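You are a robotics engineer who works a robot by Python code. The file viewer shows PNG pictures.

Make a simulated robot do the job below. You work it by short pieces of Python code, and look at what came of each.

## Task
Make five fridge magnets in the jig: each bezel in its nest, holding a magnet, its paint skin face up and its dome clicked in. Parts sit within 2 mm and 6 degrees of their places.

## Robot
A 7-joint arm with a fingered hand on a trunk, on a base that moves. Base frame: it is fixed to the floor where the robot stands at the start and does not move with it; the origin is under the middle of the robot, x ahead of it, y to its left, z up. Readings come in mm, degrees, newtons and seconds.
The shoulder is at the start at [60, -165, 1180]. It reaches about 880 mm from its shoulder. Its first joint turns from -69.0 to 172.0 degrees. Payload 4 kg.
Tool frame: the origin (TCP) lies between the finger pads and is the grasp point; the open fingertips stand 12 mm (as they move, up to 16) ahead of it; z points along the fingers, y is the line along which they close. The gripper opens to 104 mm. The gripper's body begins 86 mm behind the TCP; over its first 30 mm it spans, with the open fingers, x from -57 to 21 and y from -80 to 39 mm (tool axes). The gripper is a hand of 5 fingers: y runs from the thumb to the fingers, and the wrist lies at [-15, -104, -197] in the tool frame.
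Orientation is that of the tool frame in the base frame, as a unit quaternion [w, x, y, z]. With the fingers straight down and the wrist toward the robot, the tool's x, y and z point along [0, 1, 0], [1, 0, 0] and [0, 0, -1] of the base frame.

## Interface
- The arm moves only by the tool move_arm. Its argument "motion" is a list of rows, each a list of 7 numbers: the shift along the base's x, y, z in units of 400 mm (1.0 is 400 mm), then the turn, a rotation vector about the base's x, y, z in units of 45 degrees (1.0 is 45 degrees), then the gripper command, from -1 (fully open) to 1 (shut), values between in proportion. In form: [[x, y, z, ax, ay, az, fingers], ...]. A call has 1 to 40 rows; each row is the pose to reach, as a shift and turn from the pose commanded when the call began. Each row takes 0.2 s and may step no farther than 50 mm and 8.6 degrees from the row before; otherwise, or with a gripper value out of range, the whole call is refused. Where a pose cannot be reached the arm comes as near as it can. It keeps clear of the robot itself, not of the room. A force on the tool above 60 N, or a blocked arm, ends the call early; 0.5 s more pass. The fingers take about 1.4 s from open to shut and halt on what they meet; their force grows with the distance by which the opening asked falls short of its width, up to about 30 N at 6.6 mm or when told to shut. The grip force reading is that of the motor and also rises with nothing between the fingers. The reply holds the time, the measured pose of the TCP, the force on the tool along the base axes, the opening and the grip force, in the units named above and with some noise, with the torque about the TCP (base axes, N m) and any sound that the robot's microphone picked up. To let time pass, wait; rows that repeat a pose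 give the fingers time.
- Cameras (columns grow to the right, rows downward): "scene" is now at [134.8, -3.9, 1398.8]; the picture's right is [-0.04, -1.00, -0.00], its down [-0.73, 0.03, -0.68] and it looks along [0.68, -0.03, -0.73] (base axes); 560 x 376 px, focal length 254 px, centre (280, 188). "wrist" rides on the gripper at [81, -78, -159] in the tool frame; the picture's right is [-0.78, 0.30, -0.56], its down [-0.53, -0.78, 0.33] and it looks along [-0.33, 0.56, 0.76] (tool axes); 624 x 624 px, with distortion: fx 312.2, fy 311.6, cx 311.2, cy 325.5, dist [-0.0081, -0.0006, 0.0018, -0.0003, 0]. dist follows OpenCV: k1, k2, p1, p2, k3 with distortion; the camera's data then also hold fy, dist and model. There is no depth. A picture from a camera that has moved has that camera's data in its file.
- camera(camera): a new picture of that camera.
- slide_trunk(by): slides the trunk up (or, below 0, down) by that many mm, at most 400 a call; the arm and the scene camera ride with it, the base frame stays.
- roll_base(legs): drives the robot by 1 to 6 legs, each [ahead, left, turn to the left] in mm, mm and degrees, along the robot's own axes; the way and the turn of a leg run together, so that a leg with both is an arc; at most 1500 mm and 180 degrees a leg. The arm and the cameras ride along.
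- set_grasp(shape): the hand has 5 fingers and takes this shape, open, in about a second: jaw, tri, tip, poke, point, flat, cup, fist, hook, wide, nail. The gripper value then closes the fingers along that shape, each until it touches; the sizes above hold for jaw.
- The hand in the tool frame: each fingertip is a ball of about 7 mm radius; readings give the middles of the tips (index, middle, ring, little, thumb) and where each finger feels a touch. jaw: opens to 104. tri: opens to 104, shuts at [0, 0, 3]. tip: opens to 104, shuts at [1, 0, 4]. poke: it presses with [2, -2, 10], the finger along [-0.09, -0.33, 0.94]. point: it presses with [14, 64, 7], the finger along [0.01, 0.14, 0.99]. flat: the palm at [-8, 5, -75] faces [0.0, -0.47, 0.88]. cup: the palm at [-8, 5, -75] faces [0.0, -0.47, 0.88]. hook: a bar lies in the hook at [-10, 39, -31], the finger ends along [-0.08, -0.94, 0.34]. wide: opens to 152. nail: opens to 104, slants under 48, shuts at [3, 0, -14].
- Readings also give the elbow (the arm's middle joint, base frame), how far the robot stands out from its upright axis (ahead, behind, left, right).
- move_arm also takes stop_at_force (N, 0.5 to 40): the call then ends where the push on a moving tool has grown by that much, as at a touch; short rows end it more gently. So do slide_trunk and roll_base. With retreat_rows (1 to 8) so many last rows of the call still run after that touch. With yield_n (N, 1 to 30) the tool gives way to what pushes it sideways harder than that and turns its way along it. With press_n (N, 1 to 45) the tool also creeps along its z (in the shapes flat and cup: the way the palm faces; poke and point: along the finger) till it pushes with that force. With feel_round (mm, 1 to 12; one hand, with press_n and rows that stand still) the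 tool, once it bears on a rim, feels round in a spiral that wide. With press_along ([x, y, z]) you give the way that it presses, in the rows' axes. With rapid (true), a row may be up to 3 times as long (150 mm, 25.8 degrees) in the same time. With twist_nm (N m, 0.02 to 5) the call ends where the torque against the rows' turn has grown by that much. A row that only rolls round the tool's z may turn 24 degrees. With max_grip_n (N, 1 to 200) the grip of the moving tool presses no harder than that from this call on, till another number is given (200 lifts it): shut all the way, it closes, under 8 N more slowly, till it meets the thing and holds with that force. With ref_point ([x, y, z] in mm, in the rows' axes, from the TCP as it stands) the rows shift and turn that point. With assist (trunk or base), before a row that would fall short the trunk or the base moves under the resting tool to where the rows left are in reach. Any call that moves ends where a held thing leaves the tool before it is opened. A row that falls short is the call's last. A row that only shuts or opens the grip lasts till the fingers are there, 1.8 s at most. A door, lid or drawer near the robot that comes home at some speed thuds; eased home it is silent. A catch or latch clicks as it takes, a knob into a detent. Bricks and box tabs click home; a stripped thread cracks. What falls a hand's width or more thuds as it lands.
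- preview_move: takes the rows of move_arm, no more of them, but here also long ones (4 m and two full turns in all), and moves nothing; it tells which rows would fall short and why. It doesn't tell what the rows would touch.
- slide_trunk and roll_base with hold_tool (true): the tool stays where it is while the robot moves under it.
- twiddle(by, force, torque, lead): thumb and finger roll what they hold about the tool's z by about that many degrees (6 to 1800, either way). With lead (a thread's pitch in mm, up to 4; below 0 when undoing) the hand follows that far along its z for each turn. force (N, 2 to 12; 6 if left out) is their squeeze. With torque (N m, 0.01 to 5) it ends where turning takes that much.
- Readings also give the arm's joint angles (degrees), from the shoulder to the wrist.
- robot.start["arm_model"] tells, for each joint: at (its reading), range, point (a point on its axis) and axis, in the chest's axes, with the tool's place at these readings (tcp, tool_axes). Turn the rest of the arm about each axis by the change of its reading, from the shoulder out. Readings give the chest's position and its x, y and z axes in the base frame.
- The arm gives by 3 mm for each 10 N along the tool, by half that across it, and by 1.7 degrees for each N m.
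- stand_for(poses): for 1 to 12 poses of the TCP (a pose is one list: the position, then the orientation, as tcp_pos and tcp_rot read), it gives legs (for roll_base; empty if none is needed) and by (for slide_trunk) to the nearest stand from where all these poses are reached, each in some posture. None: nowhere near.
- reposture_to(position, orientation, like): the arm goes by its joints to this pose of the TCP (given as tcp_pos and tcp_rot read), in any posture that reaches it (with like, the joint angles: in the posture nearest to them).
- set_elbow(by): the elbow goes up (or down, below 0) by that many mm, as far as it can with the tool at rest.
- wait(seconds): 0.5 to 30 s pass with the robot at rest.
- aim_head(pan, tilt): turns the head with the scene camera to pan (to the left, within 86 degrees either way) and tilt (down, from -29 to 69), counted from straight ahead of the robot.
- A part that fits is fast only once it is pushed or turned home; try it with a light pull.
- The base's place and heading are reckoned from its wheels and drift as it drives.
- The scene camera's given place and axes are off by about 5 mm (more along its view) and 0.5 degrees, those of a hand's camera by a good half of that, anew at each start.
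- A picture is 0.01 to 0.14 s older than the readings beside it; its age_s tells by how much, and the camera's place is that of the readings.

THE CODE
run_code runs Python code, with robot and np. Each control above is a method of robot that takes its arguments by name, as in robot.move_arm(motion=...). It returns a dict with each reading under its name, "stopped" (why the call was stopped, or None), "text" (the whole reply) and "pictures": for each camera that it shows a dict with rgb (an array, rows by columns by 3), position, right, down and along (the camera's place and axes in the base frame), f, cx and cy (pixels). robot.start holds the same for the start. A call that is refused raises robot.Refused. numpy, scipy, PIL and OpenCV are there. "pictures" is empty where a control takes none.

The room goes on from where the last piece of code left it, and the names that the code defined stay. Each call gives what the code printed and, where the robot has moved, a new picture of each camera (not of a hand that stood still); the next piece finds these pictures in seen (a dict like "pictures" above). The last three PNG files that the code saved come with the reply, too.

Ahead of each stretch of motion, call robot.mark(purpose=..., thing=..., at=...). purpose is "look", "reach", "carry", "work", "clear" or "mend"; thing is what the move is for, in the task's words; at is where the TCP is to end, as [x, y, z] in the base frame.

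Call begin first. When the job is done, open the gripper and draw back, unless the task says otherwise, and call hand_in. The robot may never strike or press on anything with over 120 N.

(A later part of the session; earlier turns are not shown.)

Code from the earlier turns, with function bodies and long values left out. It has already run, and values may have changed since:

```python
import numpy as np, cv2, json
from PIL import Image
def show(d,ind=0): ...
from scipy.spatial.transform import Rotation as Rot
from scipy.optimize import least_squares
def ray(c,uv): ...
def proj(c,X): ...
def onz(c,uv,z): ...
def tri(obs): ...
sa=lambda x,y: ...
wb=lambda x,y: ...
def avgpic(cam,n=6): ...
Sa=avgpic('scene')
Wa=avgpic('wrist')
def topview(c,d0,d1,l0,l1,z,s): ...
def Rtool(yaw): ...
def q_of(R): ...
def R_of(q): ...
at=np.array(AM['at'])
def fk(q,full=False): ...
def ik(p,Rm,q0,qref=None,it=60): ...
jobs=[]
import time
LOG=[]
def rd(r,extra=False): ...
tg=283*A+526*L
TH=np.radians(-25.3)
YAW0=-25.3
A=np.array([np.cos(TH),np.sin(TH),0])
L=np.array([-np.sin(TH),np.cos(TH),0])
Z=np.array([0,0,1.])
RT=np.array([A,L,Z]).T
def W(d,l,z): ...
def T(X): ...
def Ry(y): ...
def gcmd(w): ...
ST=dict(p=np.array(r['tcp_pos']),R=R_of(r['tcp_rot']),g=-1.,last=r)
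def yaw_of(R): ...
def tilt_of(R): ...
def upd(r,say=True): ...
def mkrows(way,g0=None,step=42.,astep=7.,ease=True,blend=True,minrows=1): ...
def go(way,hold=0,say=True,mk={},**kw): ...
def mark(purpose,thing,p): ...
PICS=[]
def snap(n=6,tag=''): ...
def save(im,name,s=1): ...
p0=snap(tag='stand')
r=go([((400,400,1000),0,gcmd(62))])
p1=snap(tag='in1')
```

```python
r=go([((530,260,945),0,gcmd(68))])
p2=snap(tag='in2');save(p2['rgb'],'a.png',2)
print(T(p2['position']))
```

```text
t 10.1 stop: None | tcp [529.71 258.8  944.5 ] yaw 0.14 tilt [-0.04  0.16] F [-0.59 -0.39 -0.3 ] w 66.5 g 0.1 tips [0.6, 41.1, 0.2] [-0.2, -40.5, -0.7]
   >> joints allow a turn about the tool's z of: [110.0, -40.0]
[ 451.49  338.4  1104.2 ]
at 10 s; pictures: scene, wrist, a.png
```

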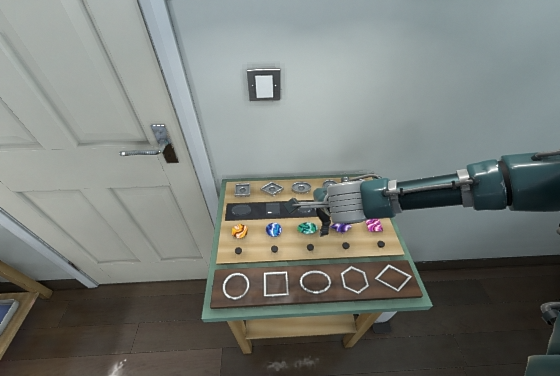

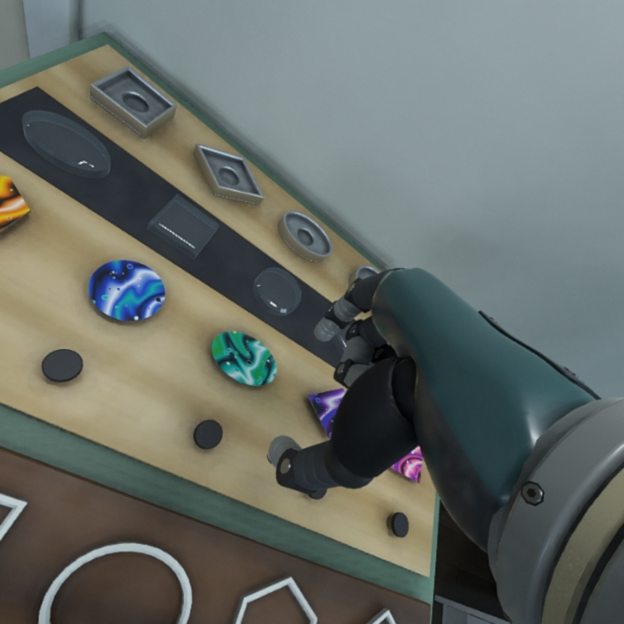

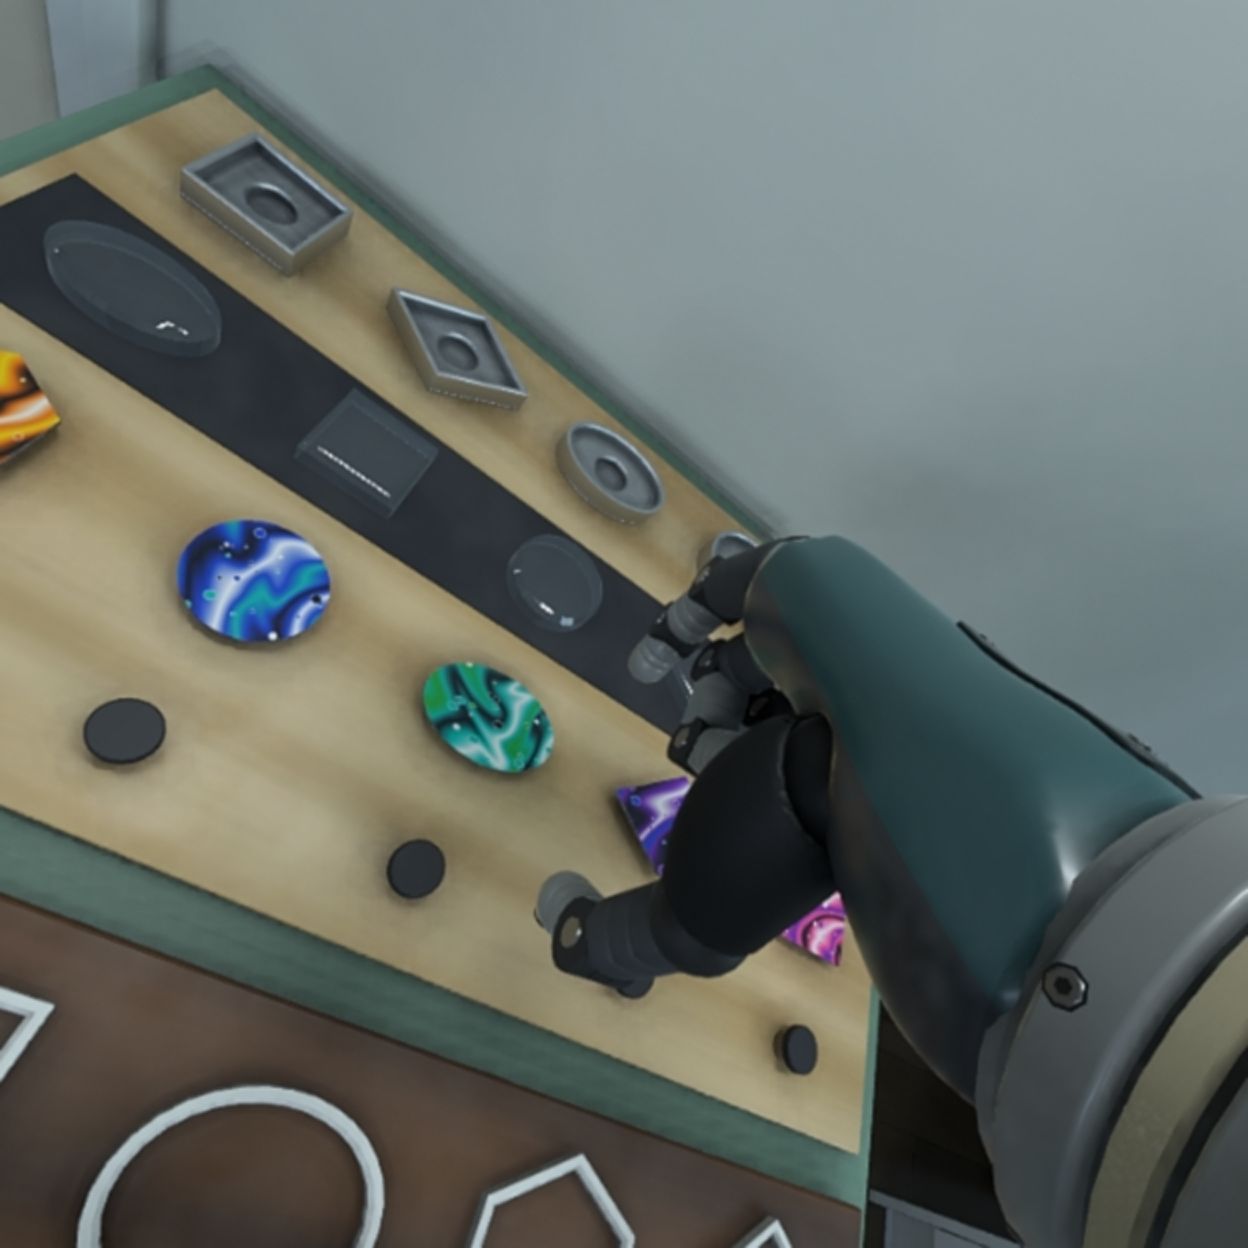

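```python
h2=lambda x,y:((x+.5)/2-.5,(y+.5)/2-.5)
pr={'tablecorner':((504,253),(208,64)),'traycorner':((516,275),(216,88)),'matcorner':((471,352),(76,174)),'bsq_far':((552,313),(257,135)),'bsq_r':((605,354),(351,212)),'bsq_l':((526,342),(181,173)),'bsq_n':((581,385),(289,258)),'bsq_nb':((576,402),(290,275)),
'blue':((601,601),(254,581)),'mag2':((566,682),(125,728)),'nsq_fr':((567,819),(54,1005)),'hex_top':((796,934),(582,1154)),'dia_l':((627,409),(392,289)),'dia_r':((710,470),(527,395))}
for k,(a,b) in pr.items():
    X,e=tri([(p1,h2(*a)),(p2,h2(*b))]);print(k,T(X),e)
save(np.vstack([topview(p2,460,790,150,560,862,3)]),'a.png')
save(cv2.resize(p2['rgb'][50:280,60:350],None,fx=4.5,fy=4.5,interpolation=cv2.INTER_CUBIC),'b.png')
save(cv2.resize(p2['rgb'][240:470,20:310],None,fx=4.5,fy=4.5,interpolation=cv2.INTER_CUBIC),'c.png')
```

```text
tablecorner [791.6  557.59 853.45] [array([-0. ,  0.1]), array([ 0. , -0.2])]
traycorner [771.44 540.28 859.98] [array([ 0.1, -0.2]), array([-0.1,  0.4])]
matcorner [671.43 529.31 861.12] [array([ 0.1, -0.1]), array([-0. ,  0.2])]
bsq_far [744.72 503.77 874.19] [array([ 0.3, -0.5]), array([-0.2,  0.9])]
bsq_r [746.98 457.19 874.29] [array([-0.2,  0.4]), array([ 0.2, -0.7])]
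bsq_l [697.04 505.13 873.97] [array([-0.3,  1. ]), array([ 0.3, -1.7])]
bsq_n [701.55 459.28 870.8 ] [array([-0.7,  1.9]), array([ 0.6, -3.2])]
bsq_nb [698.16 455.91 862.53] [array([0., 0.]), array([-0. , -0.1])]
blue [556.83 381.31 869.11] [array([ 0., -0.]), array([-0.,  0.])]
mag2 [494.28 381.28 869.06] [array([0. , 0.1]), array([-0. , -0.2])]
nsq_fr [426.25 350.74 867.56] [array([-0.1, -0.3]), array([0.1, 0.6])]
hex_top [432.08 180.16 868.56] [array([-0.7, -0.8]), array([1. , 1.7])]
dia_l [727.01 422.05 866.96] [array([ 0.5, -1. ]), array([-0.5,  1.6])]
dia_r [725.02 342.5  872.71] [array([-0.1,  0.4]), array([ 0.2, -0.6])]
at 10 s; pictures: a.png, b.png, c.png
```

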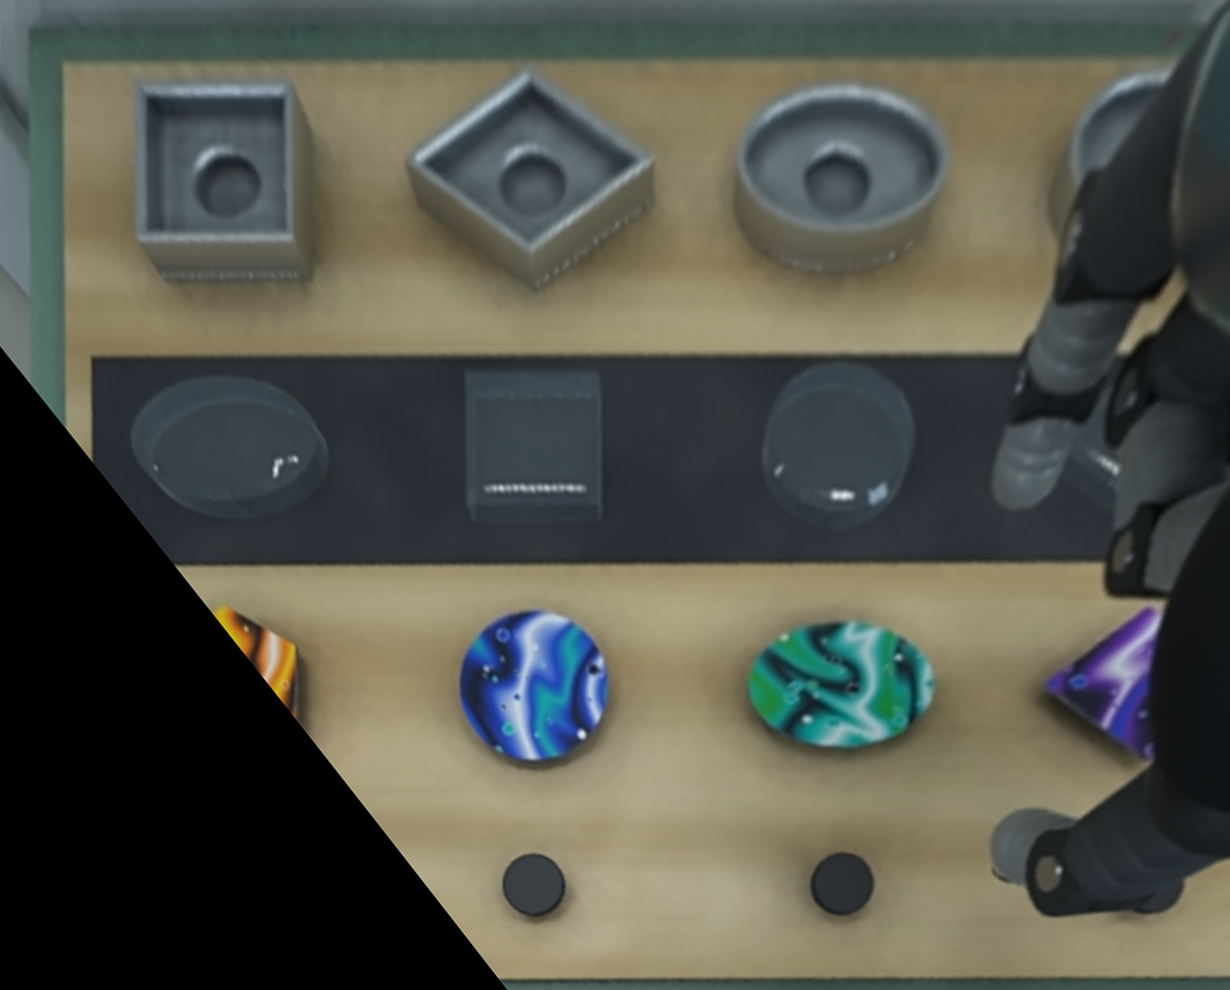

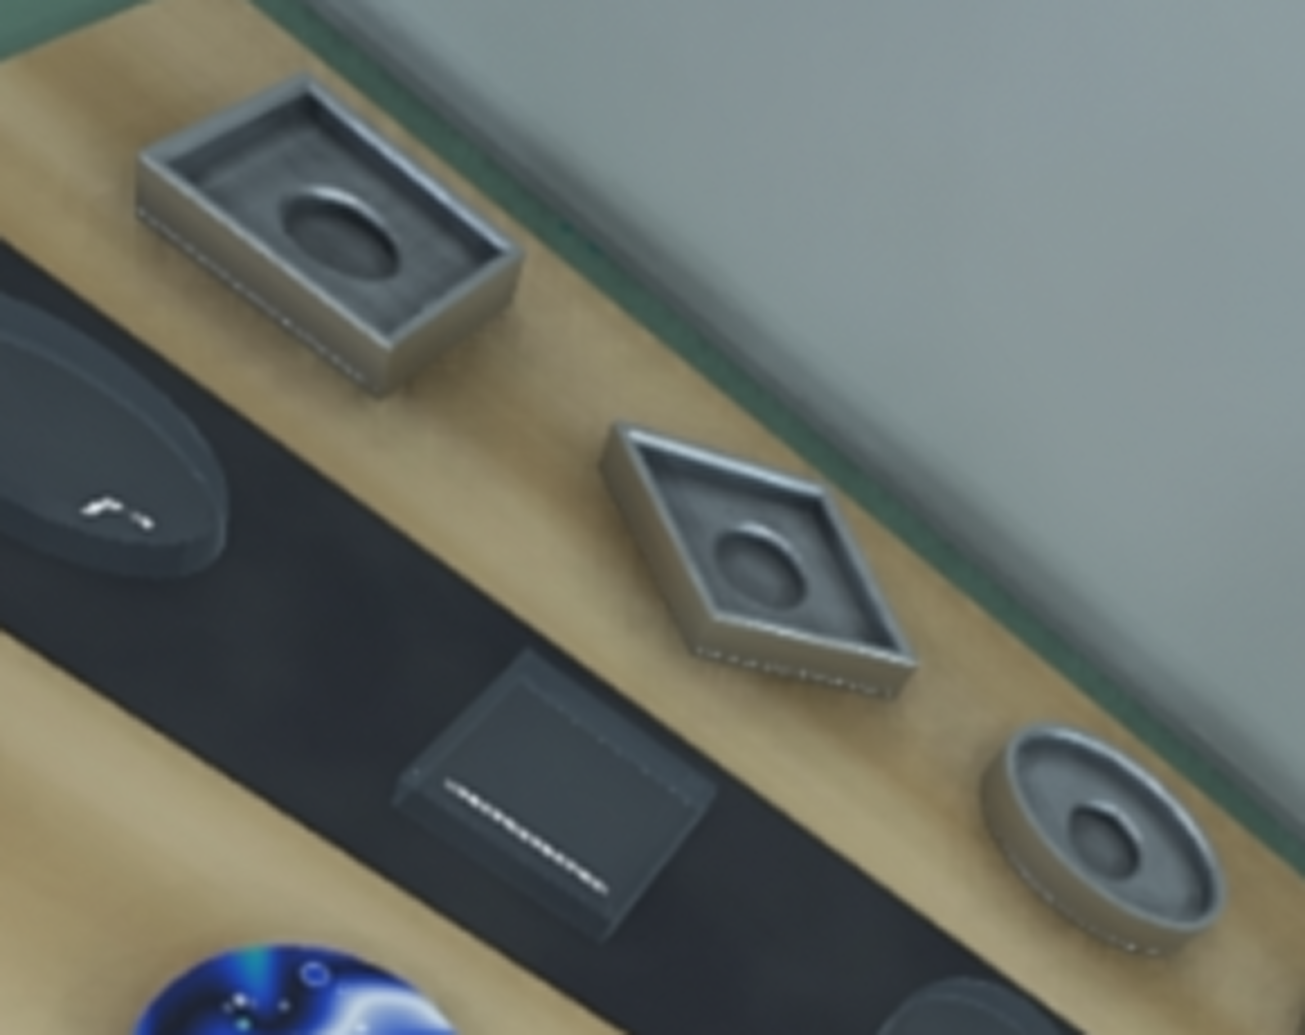

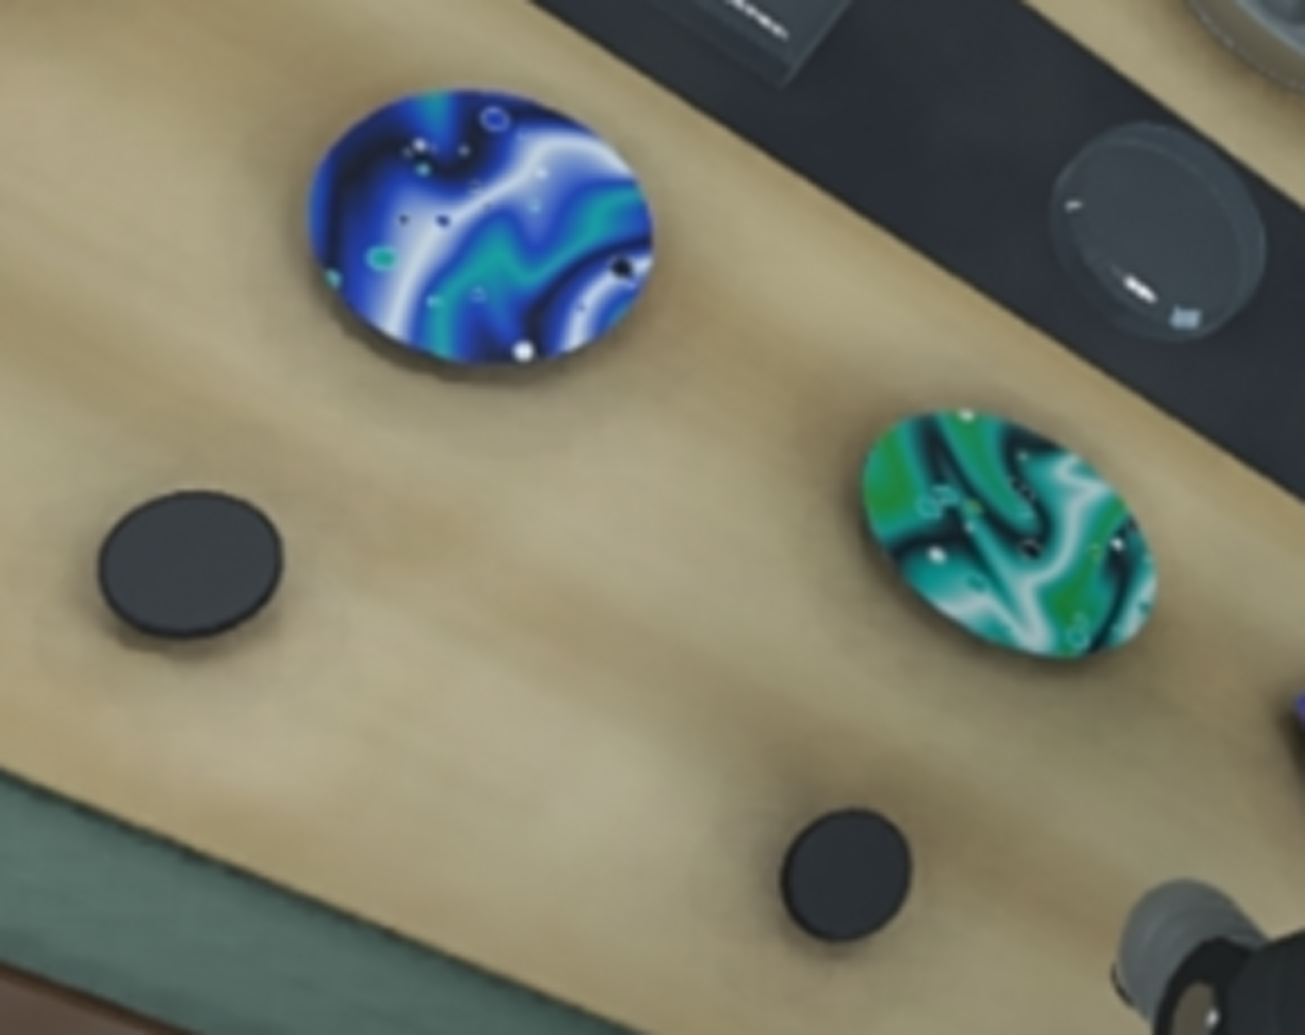

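```python
r=go([((719,181,905),0,gcmd(68))])
p3=snap(tag='over round bezel');save(p3['rgb'],'a.png',2)
print(r['text'])
```

```text
t 12.1 stop: None | tcp [718.19 178.77 906.6 ] yaw -0.43 tilt [ 0.13 -0.22] F [ 0.1   0.49 -0.1 ] w 66.5 g 0.0 tips [0.6, 41.1, 0.2] [-0.2, -40.5, -0.7]
   >> joints allow a turn about the tool's z of: [80.0, -10.0]
time: 12.1
tcp_pos: [725.7, -145.3, 906.6]
tcp_rot: [0.002, 0.847, 0.532, -0.001]
wrist_force: [0.3, 0.4, -0.1]
moment: [0.03, 0.0, -0.03]
width: 66.5
gripper_force: 0.0
shape: nail
fingertips: [[0.6, 41.1, 0.2], [-9.1, -4.1, -46.9], [-25.1, -6.5, -56.8], [-36.7, -7.7, -62.0], [-0.2, -40.5, -0.7]]
joint angles: [89.6, 32.5, -122.5, 65.6, 69.7, -31.7, 54.4]
elbow: [342.6, -105.5, 1263.0]
joints allow a turn about the tool's z of: [80.0, -10.0]
trunk travel left (down, up): [-770.0, 140.0]
robot x, y, heading: [167.2, 350.8, -25.6]
stands out: [781.0, 240.0, 240.0, 415.0]
chest position: [170.9, 343.2, 1272.6]
chest axes: [[0.9003, -0.4352, -0.0033], [0.4352, 0.9003, 0.0026], [0.0018, -0.0038, 1.0]]
head pan, tilt: [-2.2, 46.8]
at 12 s; pictures: scene, wrist, a.png
```

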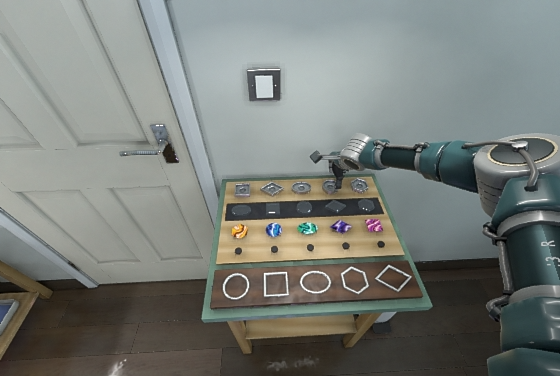

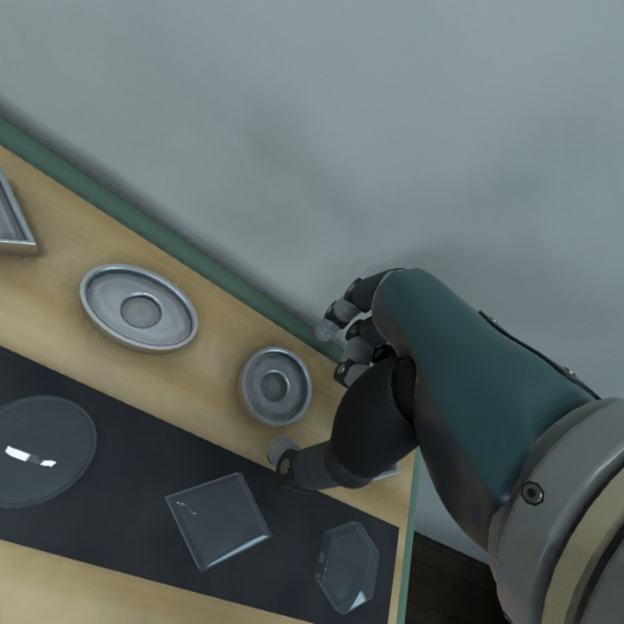

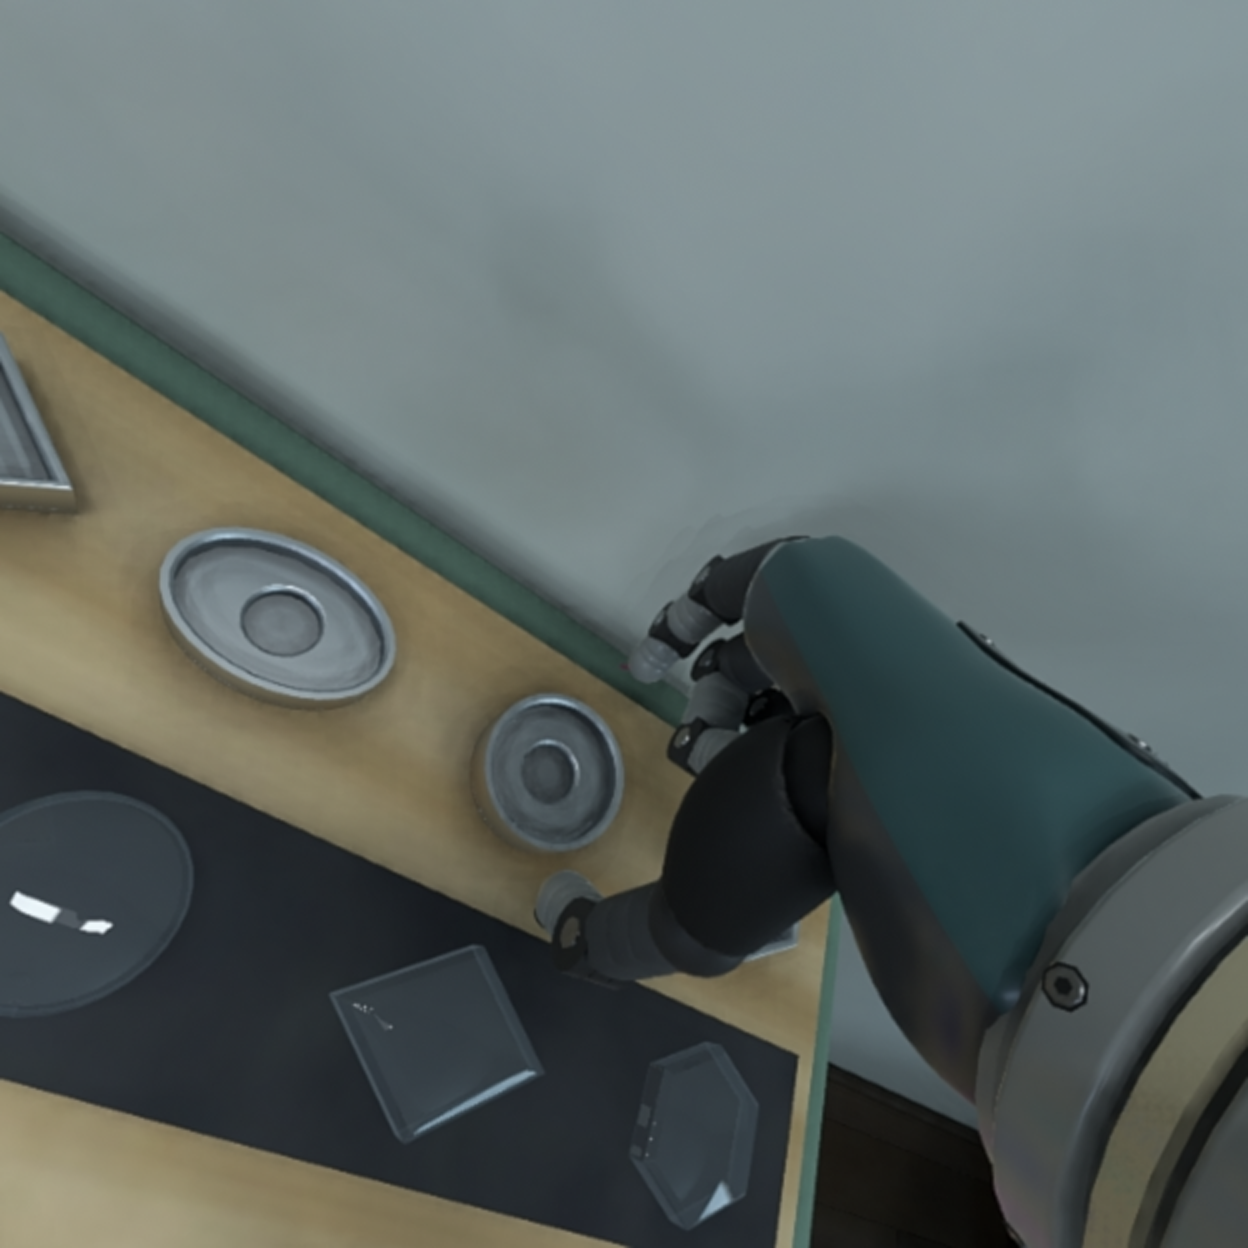

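```python
from scipy.ndimage import map_coordinates, gaussian_filter
SH=['round','square','oval','hex','dia']
def outline(shape,a,b=None,n=48,inset=0.12):
    """points (d,l) and outward normals; a = half size (lateral for oval/dia), b = half size ahead"""
    if shape in('round','oval'):
        b=a if shape=='round' else b
        t=(np.arange(n)+.5)/n*2*np.pi
        p=np.c_[b*np.cos(t),a*np.sin(t)];nn=np.c_[np.cos(t)/b,np.sin(t)/a]
        return p,nn/np.linalg.norm(nn,axis=1,keepdims=True)
    if shape=='square': V=np.array([[a,-a],[a,a],[-a,a],[-a,-a]])
    if shape=='rect': V=np.array([[b,-a],[b,a],[-b,a],[-b,-a]])
    if shape=='hex': t=np.arange(6)*np.pi/3;V=np.c_[np.cos(t),np.sin(t)]*a/np.cos(np.pi/6)
    if shape=='dia': V=np.array([[b,0],[0,a],[-b,0],[0,-a]])
    m=n//len(V);u=np.linspace(inset,1-inset,m);p=[];nn=[]
    for i in range(len(V)):
        e=V[(i+1)%len(V)]-V[i];p.append(V[i]+u[:,None]*e);nn.append(np.tile(np.array([e[1],-e[0]])/np.linalg.norm(e),(m,1)))
    return np.vstack(p),np.vstack(nn)
def place(p,d,l,yaw,z):
    c,s=np.cos(np.radians(yaw)),np.sin(np.radians(yaw))
    q=p@np.array([[c,s],[-s,c]])+[d,l]
    return np.c_[q,np.full(len(q),z)]@RT.T
def corr(p,x,xv=None):
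    """camera with mount correction x (rot deg in cam axes, shift mm in cam axes) and per view error xv"""
    c=dict(p);M=np.array([p['right'],p['down'],p['along']]).T
    U,_,Vt=np.linalg.svd(M);M=U@Vt
    x=np.array(x,float)+(0 if xv is None else xv)
    c['position']=p['position']+M@x[3:6]
    M=M@Rot.from_rotvec(np.radians(x[:3])).as_matrix()
    c['right'],c['down'],c['along']=M.T
    return c
HANDPOLY=np.array([[624,624],[490,624],[480,555],[440,515],[410,462],[370,494],[310,505],[268,495],[260,440],[285,415],[322,425],[328,385],[322,360],[305,335],[322,298],[350,268],[420,260],[490,305],[624,390]])
HM=np.zeros((624,624),np.uint8);cv2.fillPoly(HM,[HANDPOLY],1)
HANDPOLY0=np.array([[624,624],[490,624],[480,555],[440,515],[410,445],[350,482],[270,510],[245,500],[250,465],[310,425],[335,380],[350,345],[305,330],[305,298],[350,268],[420,260],[490,305],[624,390]])
HM0=np.zeros((624,624),np.uint8);cv2.fillPoly(HM0,[HANDPOLY0],1)
p0['mask']=HM0
def findedges(c,X,Xn,rad=3.,sign=0,minc=3.,mask=None,lin=False):
    """X model pts, Xn pts shifted outward; returns idx, edge pixel, pixel normal, strength"""
    uv=proj(c,X);m=len(X)
    tang=np.cross(Xn-X,Z);ut=proj(c,X+tang*.2)-uv;ut/=np.linalg.norm(ut,axis=1,keepdims=True)
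    nn=np.c_[ut[:,1],-ut[:,0]];nn*=np.sign(((proj(c,Xn)-uv)*nn).sum(1))[:,None]
    mask=c.get('mask',HM) if mask is None else mask
    ok=(uv>4).all(1)&(uv<619).all(1)&((X-c['position'])@c['along']>20)
    ok[ok]=mask[uv[ok,1].astype(int),uv[ok,0].astype(int)]==0
    s=np.arange(-rad-.5,rad+.51,.25)
    img=c['rgb']
    prof=0
    for k in(-.7,0,.7):
        Q=uv[:,None]+s[None,:,None]*nn[:,None]+k*ut[:,None]
        Q=np.nan_to_num(np.clip(Q,0,623)).astype(np.float32)
        prof=prof+cv2.remap(img.astype(np.float32),Q[...,0],Q[...,1],cv2.INTER_CUBIC)/3
    g=prof[:,4:]-prof[:,:-4];sg=s[2:-2]
    G=np.linalg.norm(g,axis=2)/np.sqrt(3) if sign==0 else g.mean(2)*sign
    j=G.argmax(1);ok&=(j>0)&(j<len(sg)-1);j=np.clip(j,1,len(sg)-2);i=np.arange(m)
    a,b,d=G[i,j-1],G[i,j],G[i,j+1];off=sg[j]+.25*np.clip(.5*(a-d)/(a-2*b+d-1e-9),-1,1)
    ok&=b>minc
    return np.where(ok)[0],(uv+off[:,None]*nn)[ok],nn[ok],b[ok]
# parameters
PAR={}
for i in range(6): PAR['c%d'%i]=0.
PAR.update(yawT=0.,z_nest=868.,z_skin=869.,z_mag=869.,z_tray=860.5,z_mat=861.,r_mag=10.,mat_d=637.,mat_l=281.,mat_a=248.,mat_b=34.,tray_d=617.,tray_l=281.,tray_a=259.,tray_b=155.,nw=3.5)
colL=[481,381,281,181,81]
SKIN=['hex','round','oval','dia','square'];BEZ=['square','dia','oval','round','hex'];DOME=['oval','square','round','dia','hex']
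size0=dict(round=(24,24),square=(21.5,21.5),oval=(30,20.5),hex=(22,22),dia=(33,25))
nest0=dict(round=(34,34),square=(31,31),oval=(39.5,30),hex=(32,32),dia=(47.5,36))
for i,s in enumerate(SH):
    PAR.update({'nest_%s_d'%s:396.,'nest_%s_l'%s:colL[i],'nest_%s_a'%s:nest0[s][0],'nest_%s_b'%s:nest0[s][1],'mag%d_d'%i:494.,'mag%d_l'%i:colL[i]})
for i,s in enumerate(SKIN):
    PAR.update({'skin_%s_d'%s:557.,'skin_%s_l'%s:colL[i],'skin_%s_y'%s:0.,'skin_%s_a'%s:size0[s][0],'skin_%s_b'%s:size0[s][1]})
def offs(s,a,b,w):
    if s=='dia':
        h=a*b/np.hypot(a,b);k=(h+w)/h;return a*k,b*k
    return a+w,b+w
def contour(name,Q):
    k=name.split('_');y=Q['yawT'];n=48;ins=.12
    if k[0] in('nest','nestin'):
        s=k[1];b='nest_'+s;a_,b_=Q[b+'_a'],Q[b+'_b']
        if k[0]=='nestin': a_,b_=offs(s,a_,b_,-Q['nw'])
        d,l,z=Q[b+'_d'],Q[b+'_l'],Q['z_nest']
    elif k[0]=='skin': s=k[1];a_,b_,d,l,y,z=Q[name+'_a'],Q[name+'_b'],Q[name+'_d'],Q[name+'_l'],Q[name+'_y'],Q['z_skin']
    elif k[0][:3]=='mag': s='round';a_=b_=Q['r_mag'];d,l,z=Q[name+'_d'],Q[name+'_l'],Q['z_mag'];n=24
    else: s='rect';a_,b_,d,l,z=Q[name+'_a'],Q[name+'_b'],Q[name+'_d'],Q[name+'_l'],Q['z_'+name];n=240;ins=.02
    p,nn=outline(s,a_,b_,n,ins)
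    return place(p,d,l,y,z),place(p+nn,d,l,y,z)
NAMES=['mat','tray']+['nest_'+s for s in SH]+['nestin_'+s for s in SH]+['skin_'+s for s in SH]+['mag%d'%i for i in range(5)]
def camx(Q=None): Q=Q or PAR;return np.array([Q['c%d'%i] for i in range(6)])
def cc(p): return corr(p,camx(),p.get('xv'))
def overlay(p,Xs,box=None,s=3,col=(255,0,0),gain=1.):
    c=cc(p);x0,y0,x1,y1=box or (0,0,624,624)
    im=np.clip(cv2.resize(p['rgb'][y0:y1,x0:x1].astype(np.float32),None,fx=s,fy=s,interpolation=cv2.INTER_CUBIC)*gain,0,255).astype(np.uint8).copy()
    for X in Xs:
        X=np.atleast_2d(X);X=X[(X-c['position'])@c['along']>20]
        if len(X)==0: continue
        for u in (proj(c,X)-[x0,y0]+.5)*s-.5:
            if abs(u).max()<1e4: cv2.circle(im,(int(round(u[0]*8)),int(round(u[1]*8))),10,col,-1,cv2.LINE_AA,3)
    return im
for p,nm in((p1,'a'),(p2,'b'),(p3,'c')): save(overlay(p,[contour(n,PAR)[0] for n in NAMES],s=2),nm+'.png')
```

```text
at 12 s; pictures: a.png, b.png, c.png
```

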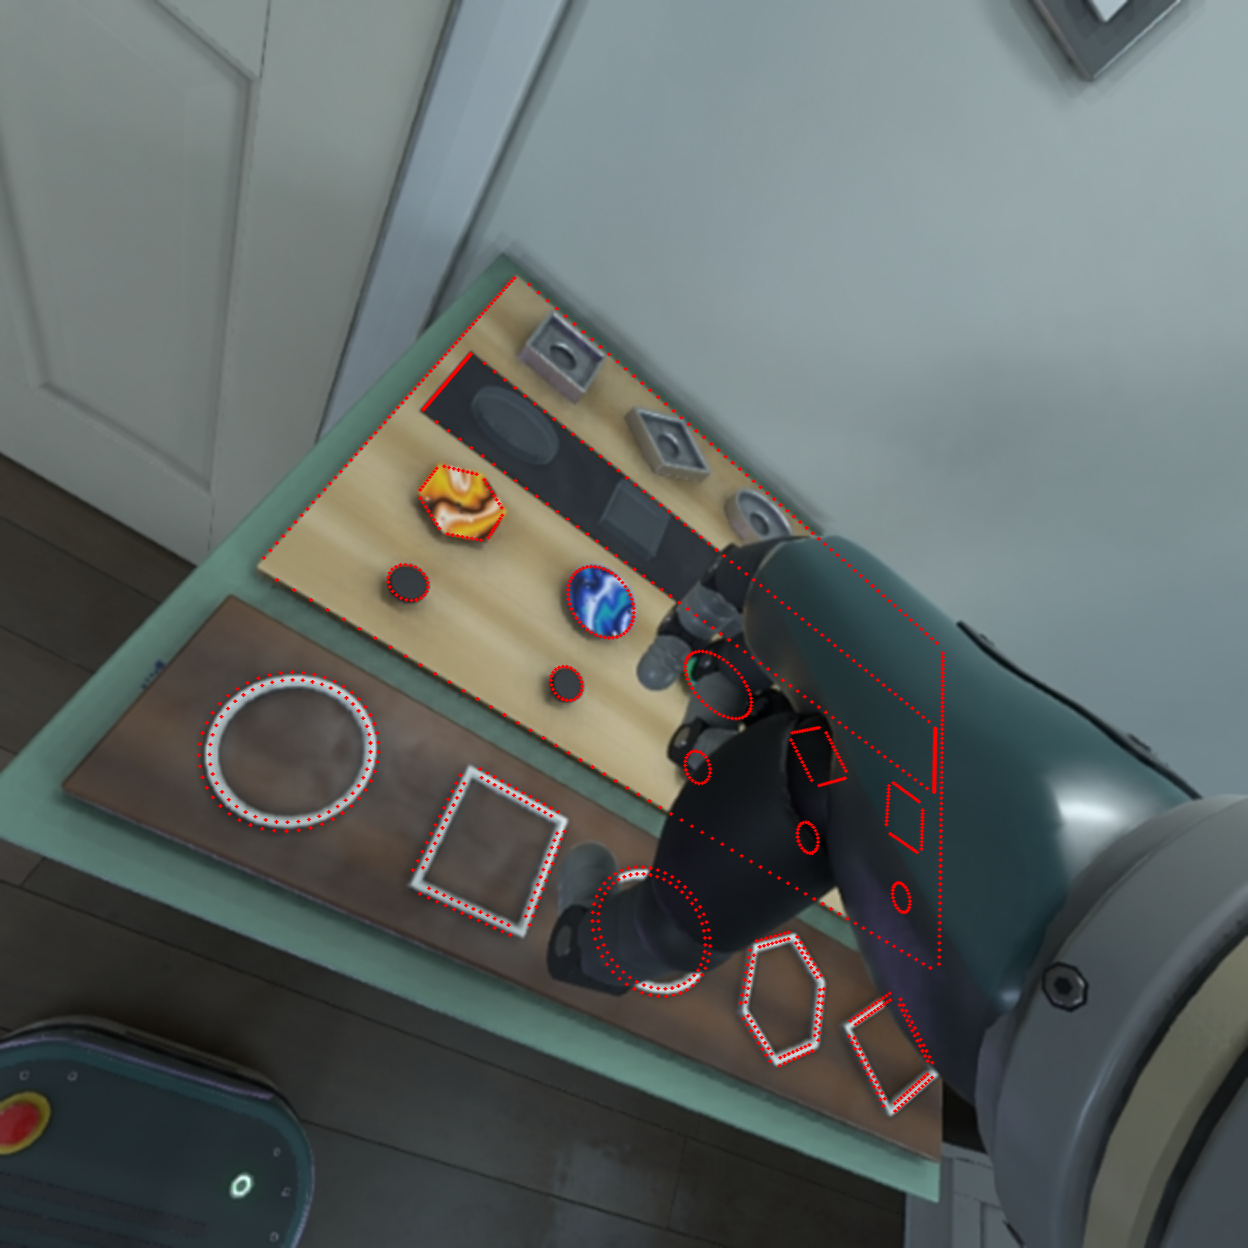

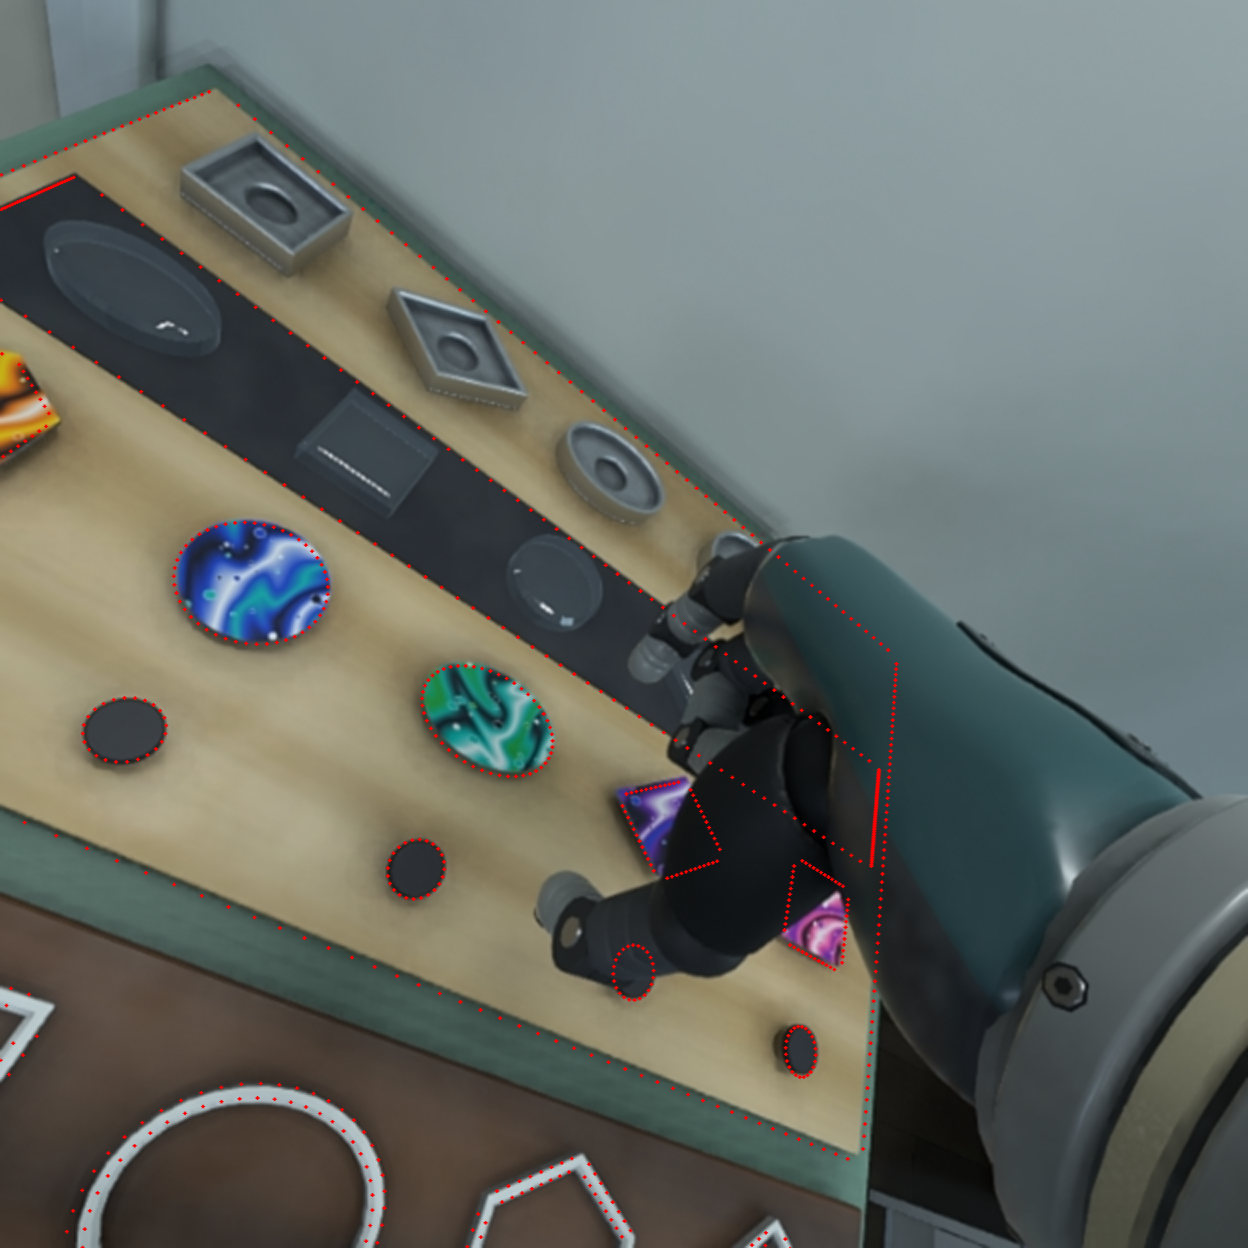

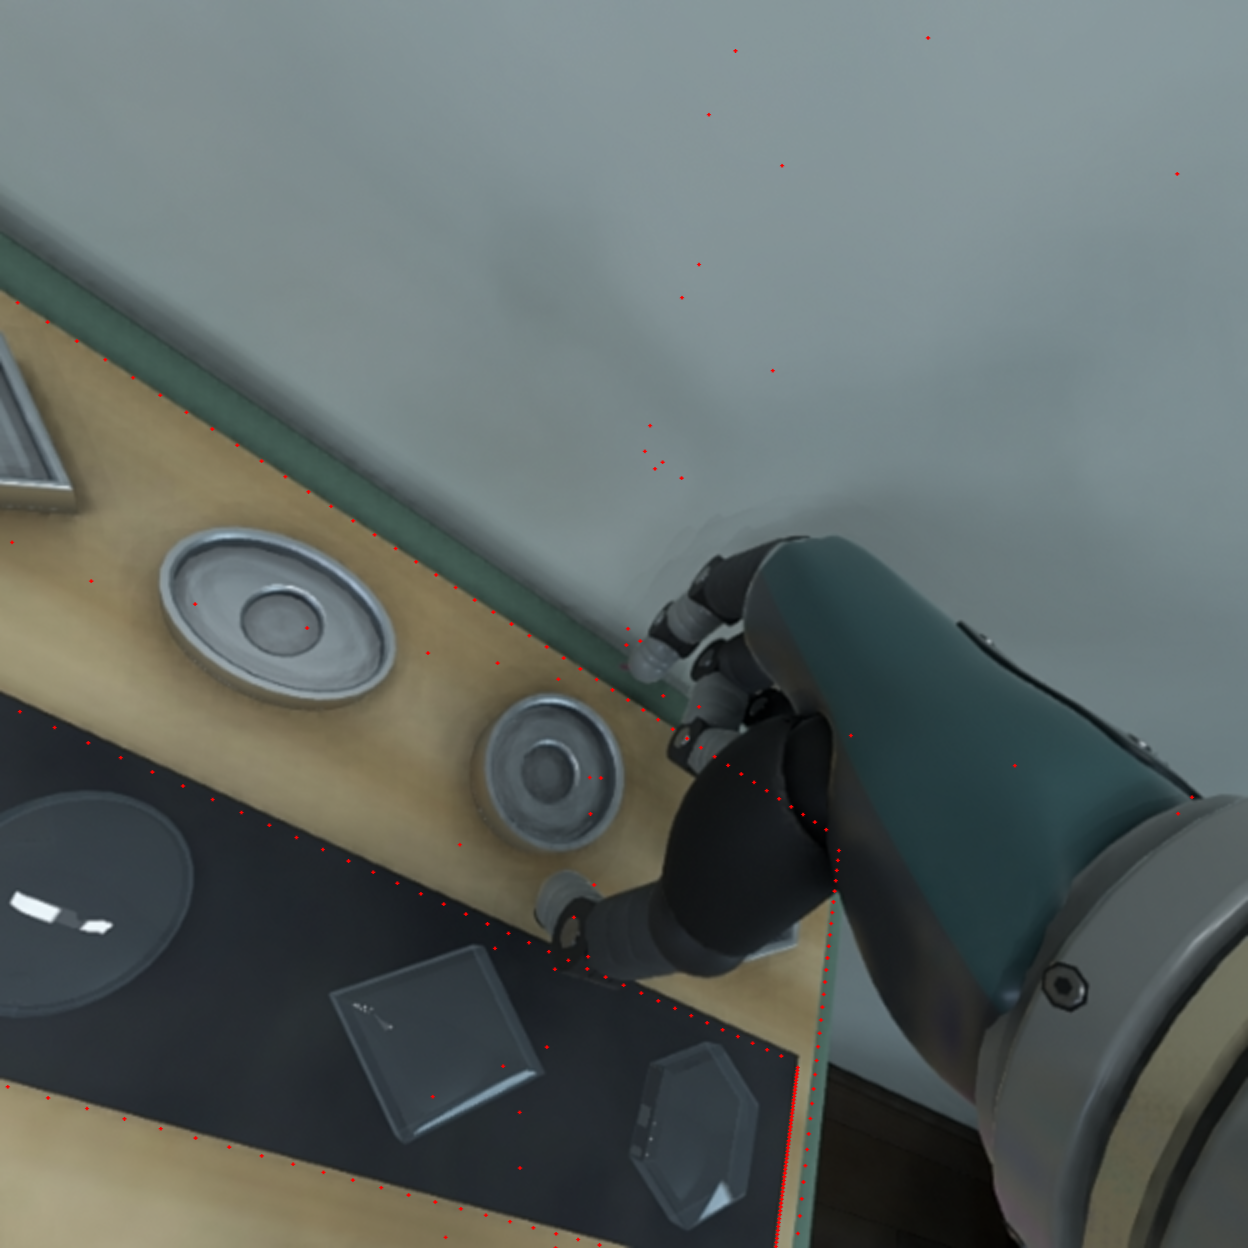

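```python
_proj=proj
def infov(c,X):
    D=X-c['position'];return (D@c['along'])/np.linalg.norm(D,axis=1)>0.5
SIG=dict(mat=1,tray=-1,nest=-1,nestin=1,skin=0)
PRI={}
def setprior(k,s): PRI[k]=(PAR[k],s)
for k in PAR: setprior(k,3.)
for i in range(3): PRI['c%d'%i]=(0,.35);PRI['c%d'%(i+3)]=(0,2.5)
def collect(views,rad):
    obs=[]
    for vi,p in enumerate(views):
        c=cc(p)
        for n in p.get('names',NAMES):
            X,Xn=contour(n,PAR);k=n.split('_')[0]
            sign=1 if k.startswith('mag') else SIG.get(k,0)
            idx,e,nn,st=findedges(c,X,Xn,rad,sign,minc=6)
            ok=infov(c,X[idx])
            if k=='skin' or k.startswith('mag') or k=='tray':   # only edges whose side face is hidden, or hardly seen
                v=c['position']-X[idx];v/=np.linalg.norm(v,axis=1,keepdims=True)
                f=((Xn-X)[idx]*v).sum(1)
                if k!='tray': ok&=f<(.25 if k=='skin' else .1)
            if ok.sum(): obs.append((vi,n,idx[ok],e[ok],nn[ok]))
    return obs
VS=np.array([.03,.03,.03,.25,.25,.25])
def bundle(views,rads=(5,3,2),keys=None,extra=None,say=True):
    keys=keys or list(PAR);nk=len(keys)
    for rad in rads:
        obs=collect(views,rad)
        x0=np.r_[[PAR[k] for k in keys],np.concatenate([p.get('xv',np.zeros(6)) for p in views])]
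        def res(x,split=False):
            Q=dict(PAR);Q.update(zip(keys,x[:nk]));xv=x[nk:].reshape(-1,6)
            cams=[corr(p,camx(Q),xv[i]) for i,p in enumerate(views)];C={};out=[]
            for vi,n,idx,e,nn in obs:
                if n not in C: C[n]=contour(n,Q)[0]
                out.append(((proj(cams[vi],C[n][idx])-e)*nn).sum(1))
            if split: return out
            e=np.concatenate(out)/.3;e=np.sign(e)*np.sqrt(np.log1p(e*e))*.6
            pr=[(Q[k]-PRI[k][0])/PRI[k][1] for k in keys]
            return np.r_[e,pr,np.concatenate([xv[i]/p.get('vs',VS) for i,p in enumerate(views)]),extra(Q) if extra else []]
        s=least_squares(res,x0,method='trf',max_nfev=8,diff_step=None,x_scale='jac')
        PAR.update(zip(keys,s.x[:nk]))
        for i,p in enumerate(views): p['xv']=s.x[nk:].reshape(-1,6)[i]
    o=res(s.x,True);sd=np.sqrt(np.diag(np.linalg.inv(s.jac.T@s.jac)))
    if say:
        for i,p in enumerate(views):
            e=np.concatenate([a for a,b in zip(o,obs) if b[0]==i]);print(i,p.get('tag'),len(e),'med|e| %.2f'%np.median(abs(e)),p['xv'])
    return dict(zip(keys,sd))
t0=time.time()
sd=bundle([p0,p1,p2,p3],rads=(6,3,2))
print(time.time()-t0)
print(' '.join('%s=%.2f(%.2f)'%(k,PAR[k],sd[k]) for k in PAR))
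def toolpose(p):
    r=p['r'];return np.array(r['tcp_pos']),R_of(r['tcp_rot']).as_matrix()
for p in PICS:
    t,Rm=toolpose(p);print(Rm.T@(p['position']-t),Rm.T@p['right']*100,Rm.T@p['along']*100)
def ball(c,X,r=7):
    v=X-c['position'];v/=np.linalg.norm(v);a=np.cross(v,Z);a/=np.linalg.norm(a);b=np.cross(v,a);t=np.linspace(0,2*np.pi,24)[:,None]
    return X+r*(a*np.cos(t)+b*np.sin(t))
def tips(p):
    t,Rm=toolpose(p);return [t+Rm@np.array(f) for f in p['r']['fingertips']]
save(np.hstack([overlay(p,[ball(cc(p),x) for x in tips(p)],box=(240,290,380,510),s=5,gain=1.6) for p in (p1,p2)]),'a.png')
```

```text
0 stand 502 med|e| 0.11 [ 0.02  0.05  0.02  0.3  -0.37  0.27]
1 in1 613 med|e| 0.11 [ 0.02 -0.04 -0.04 -0.24  0.25 -0.39]
2 in2 451 med|e| 0.08 [-0.07  0.01  0.02  0.02  0.37  0.03]
3 over round bezel 146 med|e| 0.08 [ 0.03 -0.01  0.   -0.08 -0.26  0.07]
16.81506872177124
c0=-0.06(0.04) c1=-0.07(0.04) c2=-0.10(0.06) c3=0.39(0.94) c4=-0.61(0.83) c5=-1.66(1.05) yawT=0.20(0.06) z_nest=868.14(1.21) z_skin=868.67(1.21) z_mag=870.43(1.23) z_tray=858.43(1.20) z_mat=859.92(1.19) r_mag=9.93(0.08) mat_d=638.10(0.75) mat_l=281.40(0.78) mat_a=250.55(0.23) mat_b=35.26(0.05) tray_d=618.63(0.76) tray_l=281.25(0.78) tray_a=260.71(0.26) tray_b=155.65(0.17) nw=4.42(0.05) nest_round_d=394.77(0.77) nest_round_l=481.40(0.78) nest_round_a=32.52(0.07) nest_round_b=34.00(3.00) mag0_d=492.48(0.81) mag0_l=481.63(0.78) nest_square_d=394.97(0.75) nest_square_l=380.95(0.77) nest_square_a=30.08(0.06) nest_square_b=31.00(3.00) mag1_d=492.69(0.75) mag1_l=381.19(0.77) nest_oval_d=395.97(0.78) nest_oval_l=280.65(0.77) nest_oval_a=38.40(0.11) nest_oval_b=28.26(0.26) mag2_d=493.04(0.75) mag2_l=280.86(0.78) nest_hex_d=395.49(0.77) nest_hex_l=180.08(0.79) nest_hex_a=31.28(0.10) nest_hex_b=32.00(3.00) mag3_d=494.00(3.00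) mag3_l=181.00(3.00) nest_dia_d=395.90(0.80) nest_dia_l=79.59(0.86) nest_dia_a=48.42(0.48) nest_dia_b=35.66(0.31) mag4_d=493.80(0.80) mag4_l=79.93(0.91) skin_hex_d=557.96(0.82) skin_hex_l=482.06(0.79) skin_hex_y=0.17(0.71) skin_hex_a=22.41(0.18) skin_hex_b=22.00(3.00) skin_round_d=557.79(0.76) skin_round_l=381.38(0.77) skin_round_y=0.00(3.00) skin_round_a=24.02(0.08) skin_round_b=24.00(3.00) skin_oval_d=558.00(0.77) skin_oval_l=281.11(0.78) skin_oval_y=0.27(0.92) skin_oval_a=30.04(0.16) skin_oval_b=20.17(0.24) skin_dia_d=557.84(2.16) skin_dia_l=181.63(2.56) skin_dia_y=-0.20(2.58) skin_dia_a=33.39(2.60) skin_dia_b=25.32(2.36) skin_square_d=557.86(2.16) skin_square_l=80.99(3.00) skin_square_y=0.50(2.29) skin_square_a=20.68(2.18) skin_square_b=21.50(3.00)
[  81.57  -80.45 -160.38] [-77.59  29.73 -55.64] [-33.35  55.53  76.18]
[  80.41  -77.77 -161.03] [-77.66  29.28 -55.78] [-33.64  55.59  76.01]
[  80.23  -78.13 -159.43] [-77.57  29.55 -55.76] [-33.29  55.89  75.94]
[  81.07  -77.97 -160.89] [-77.55  29.82 -55.64] [-33.28  55.59  76.18]
at 12 s; pictures: a.png
```

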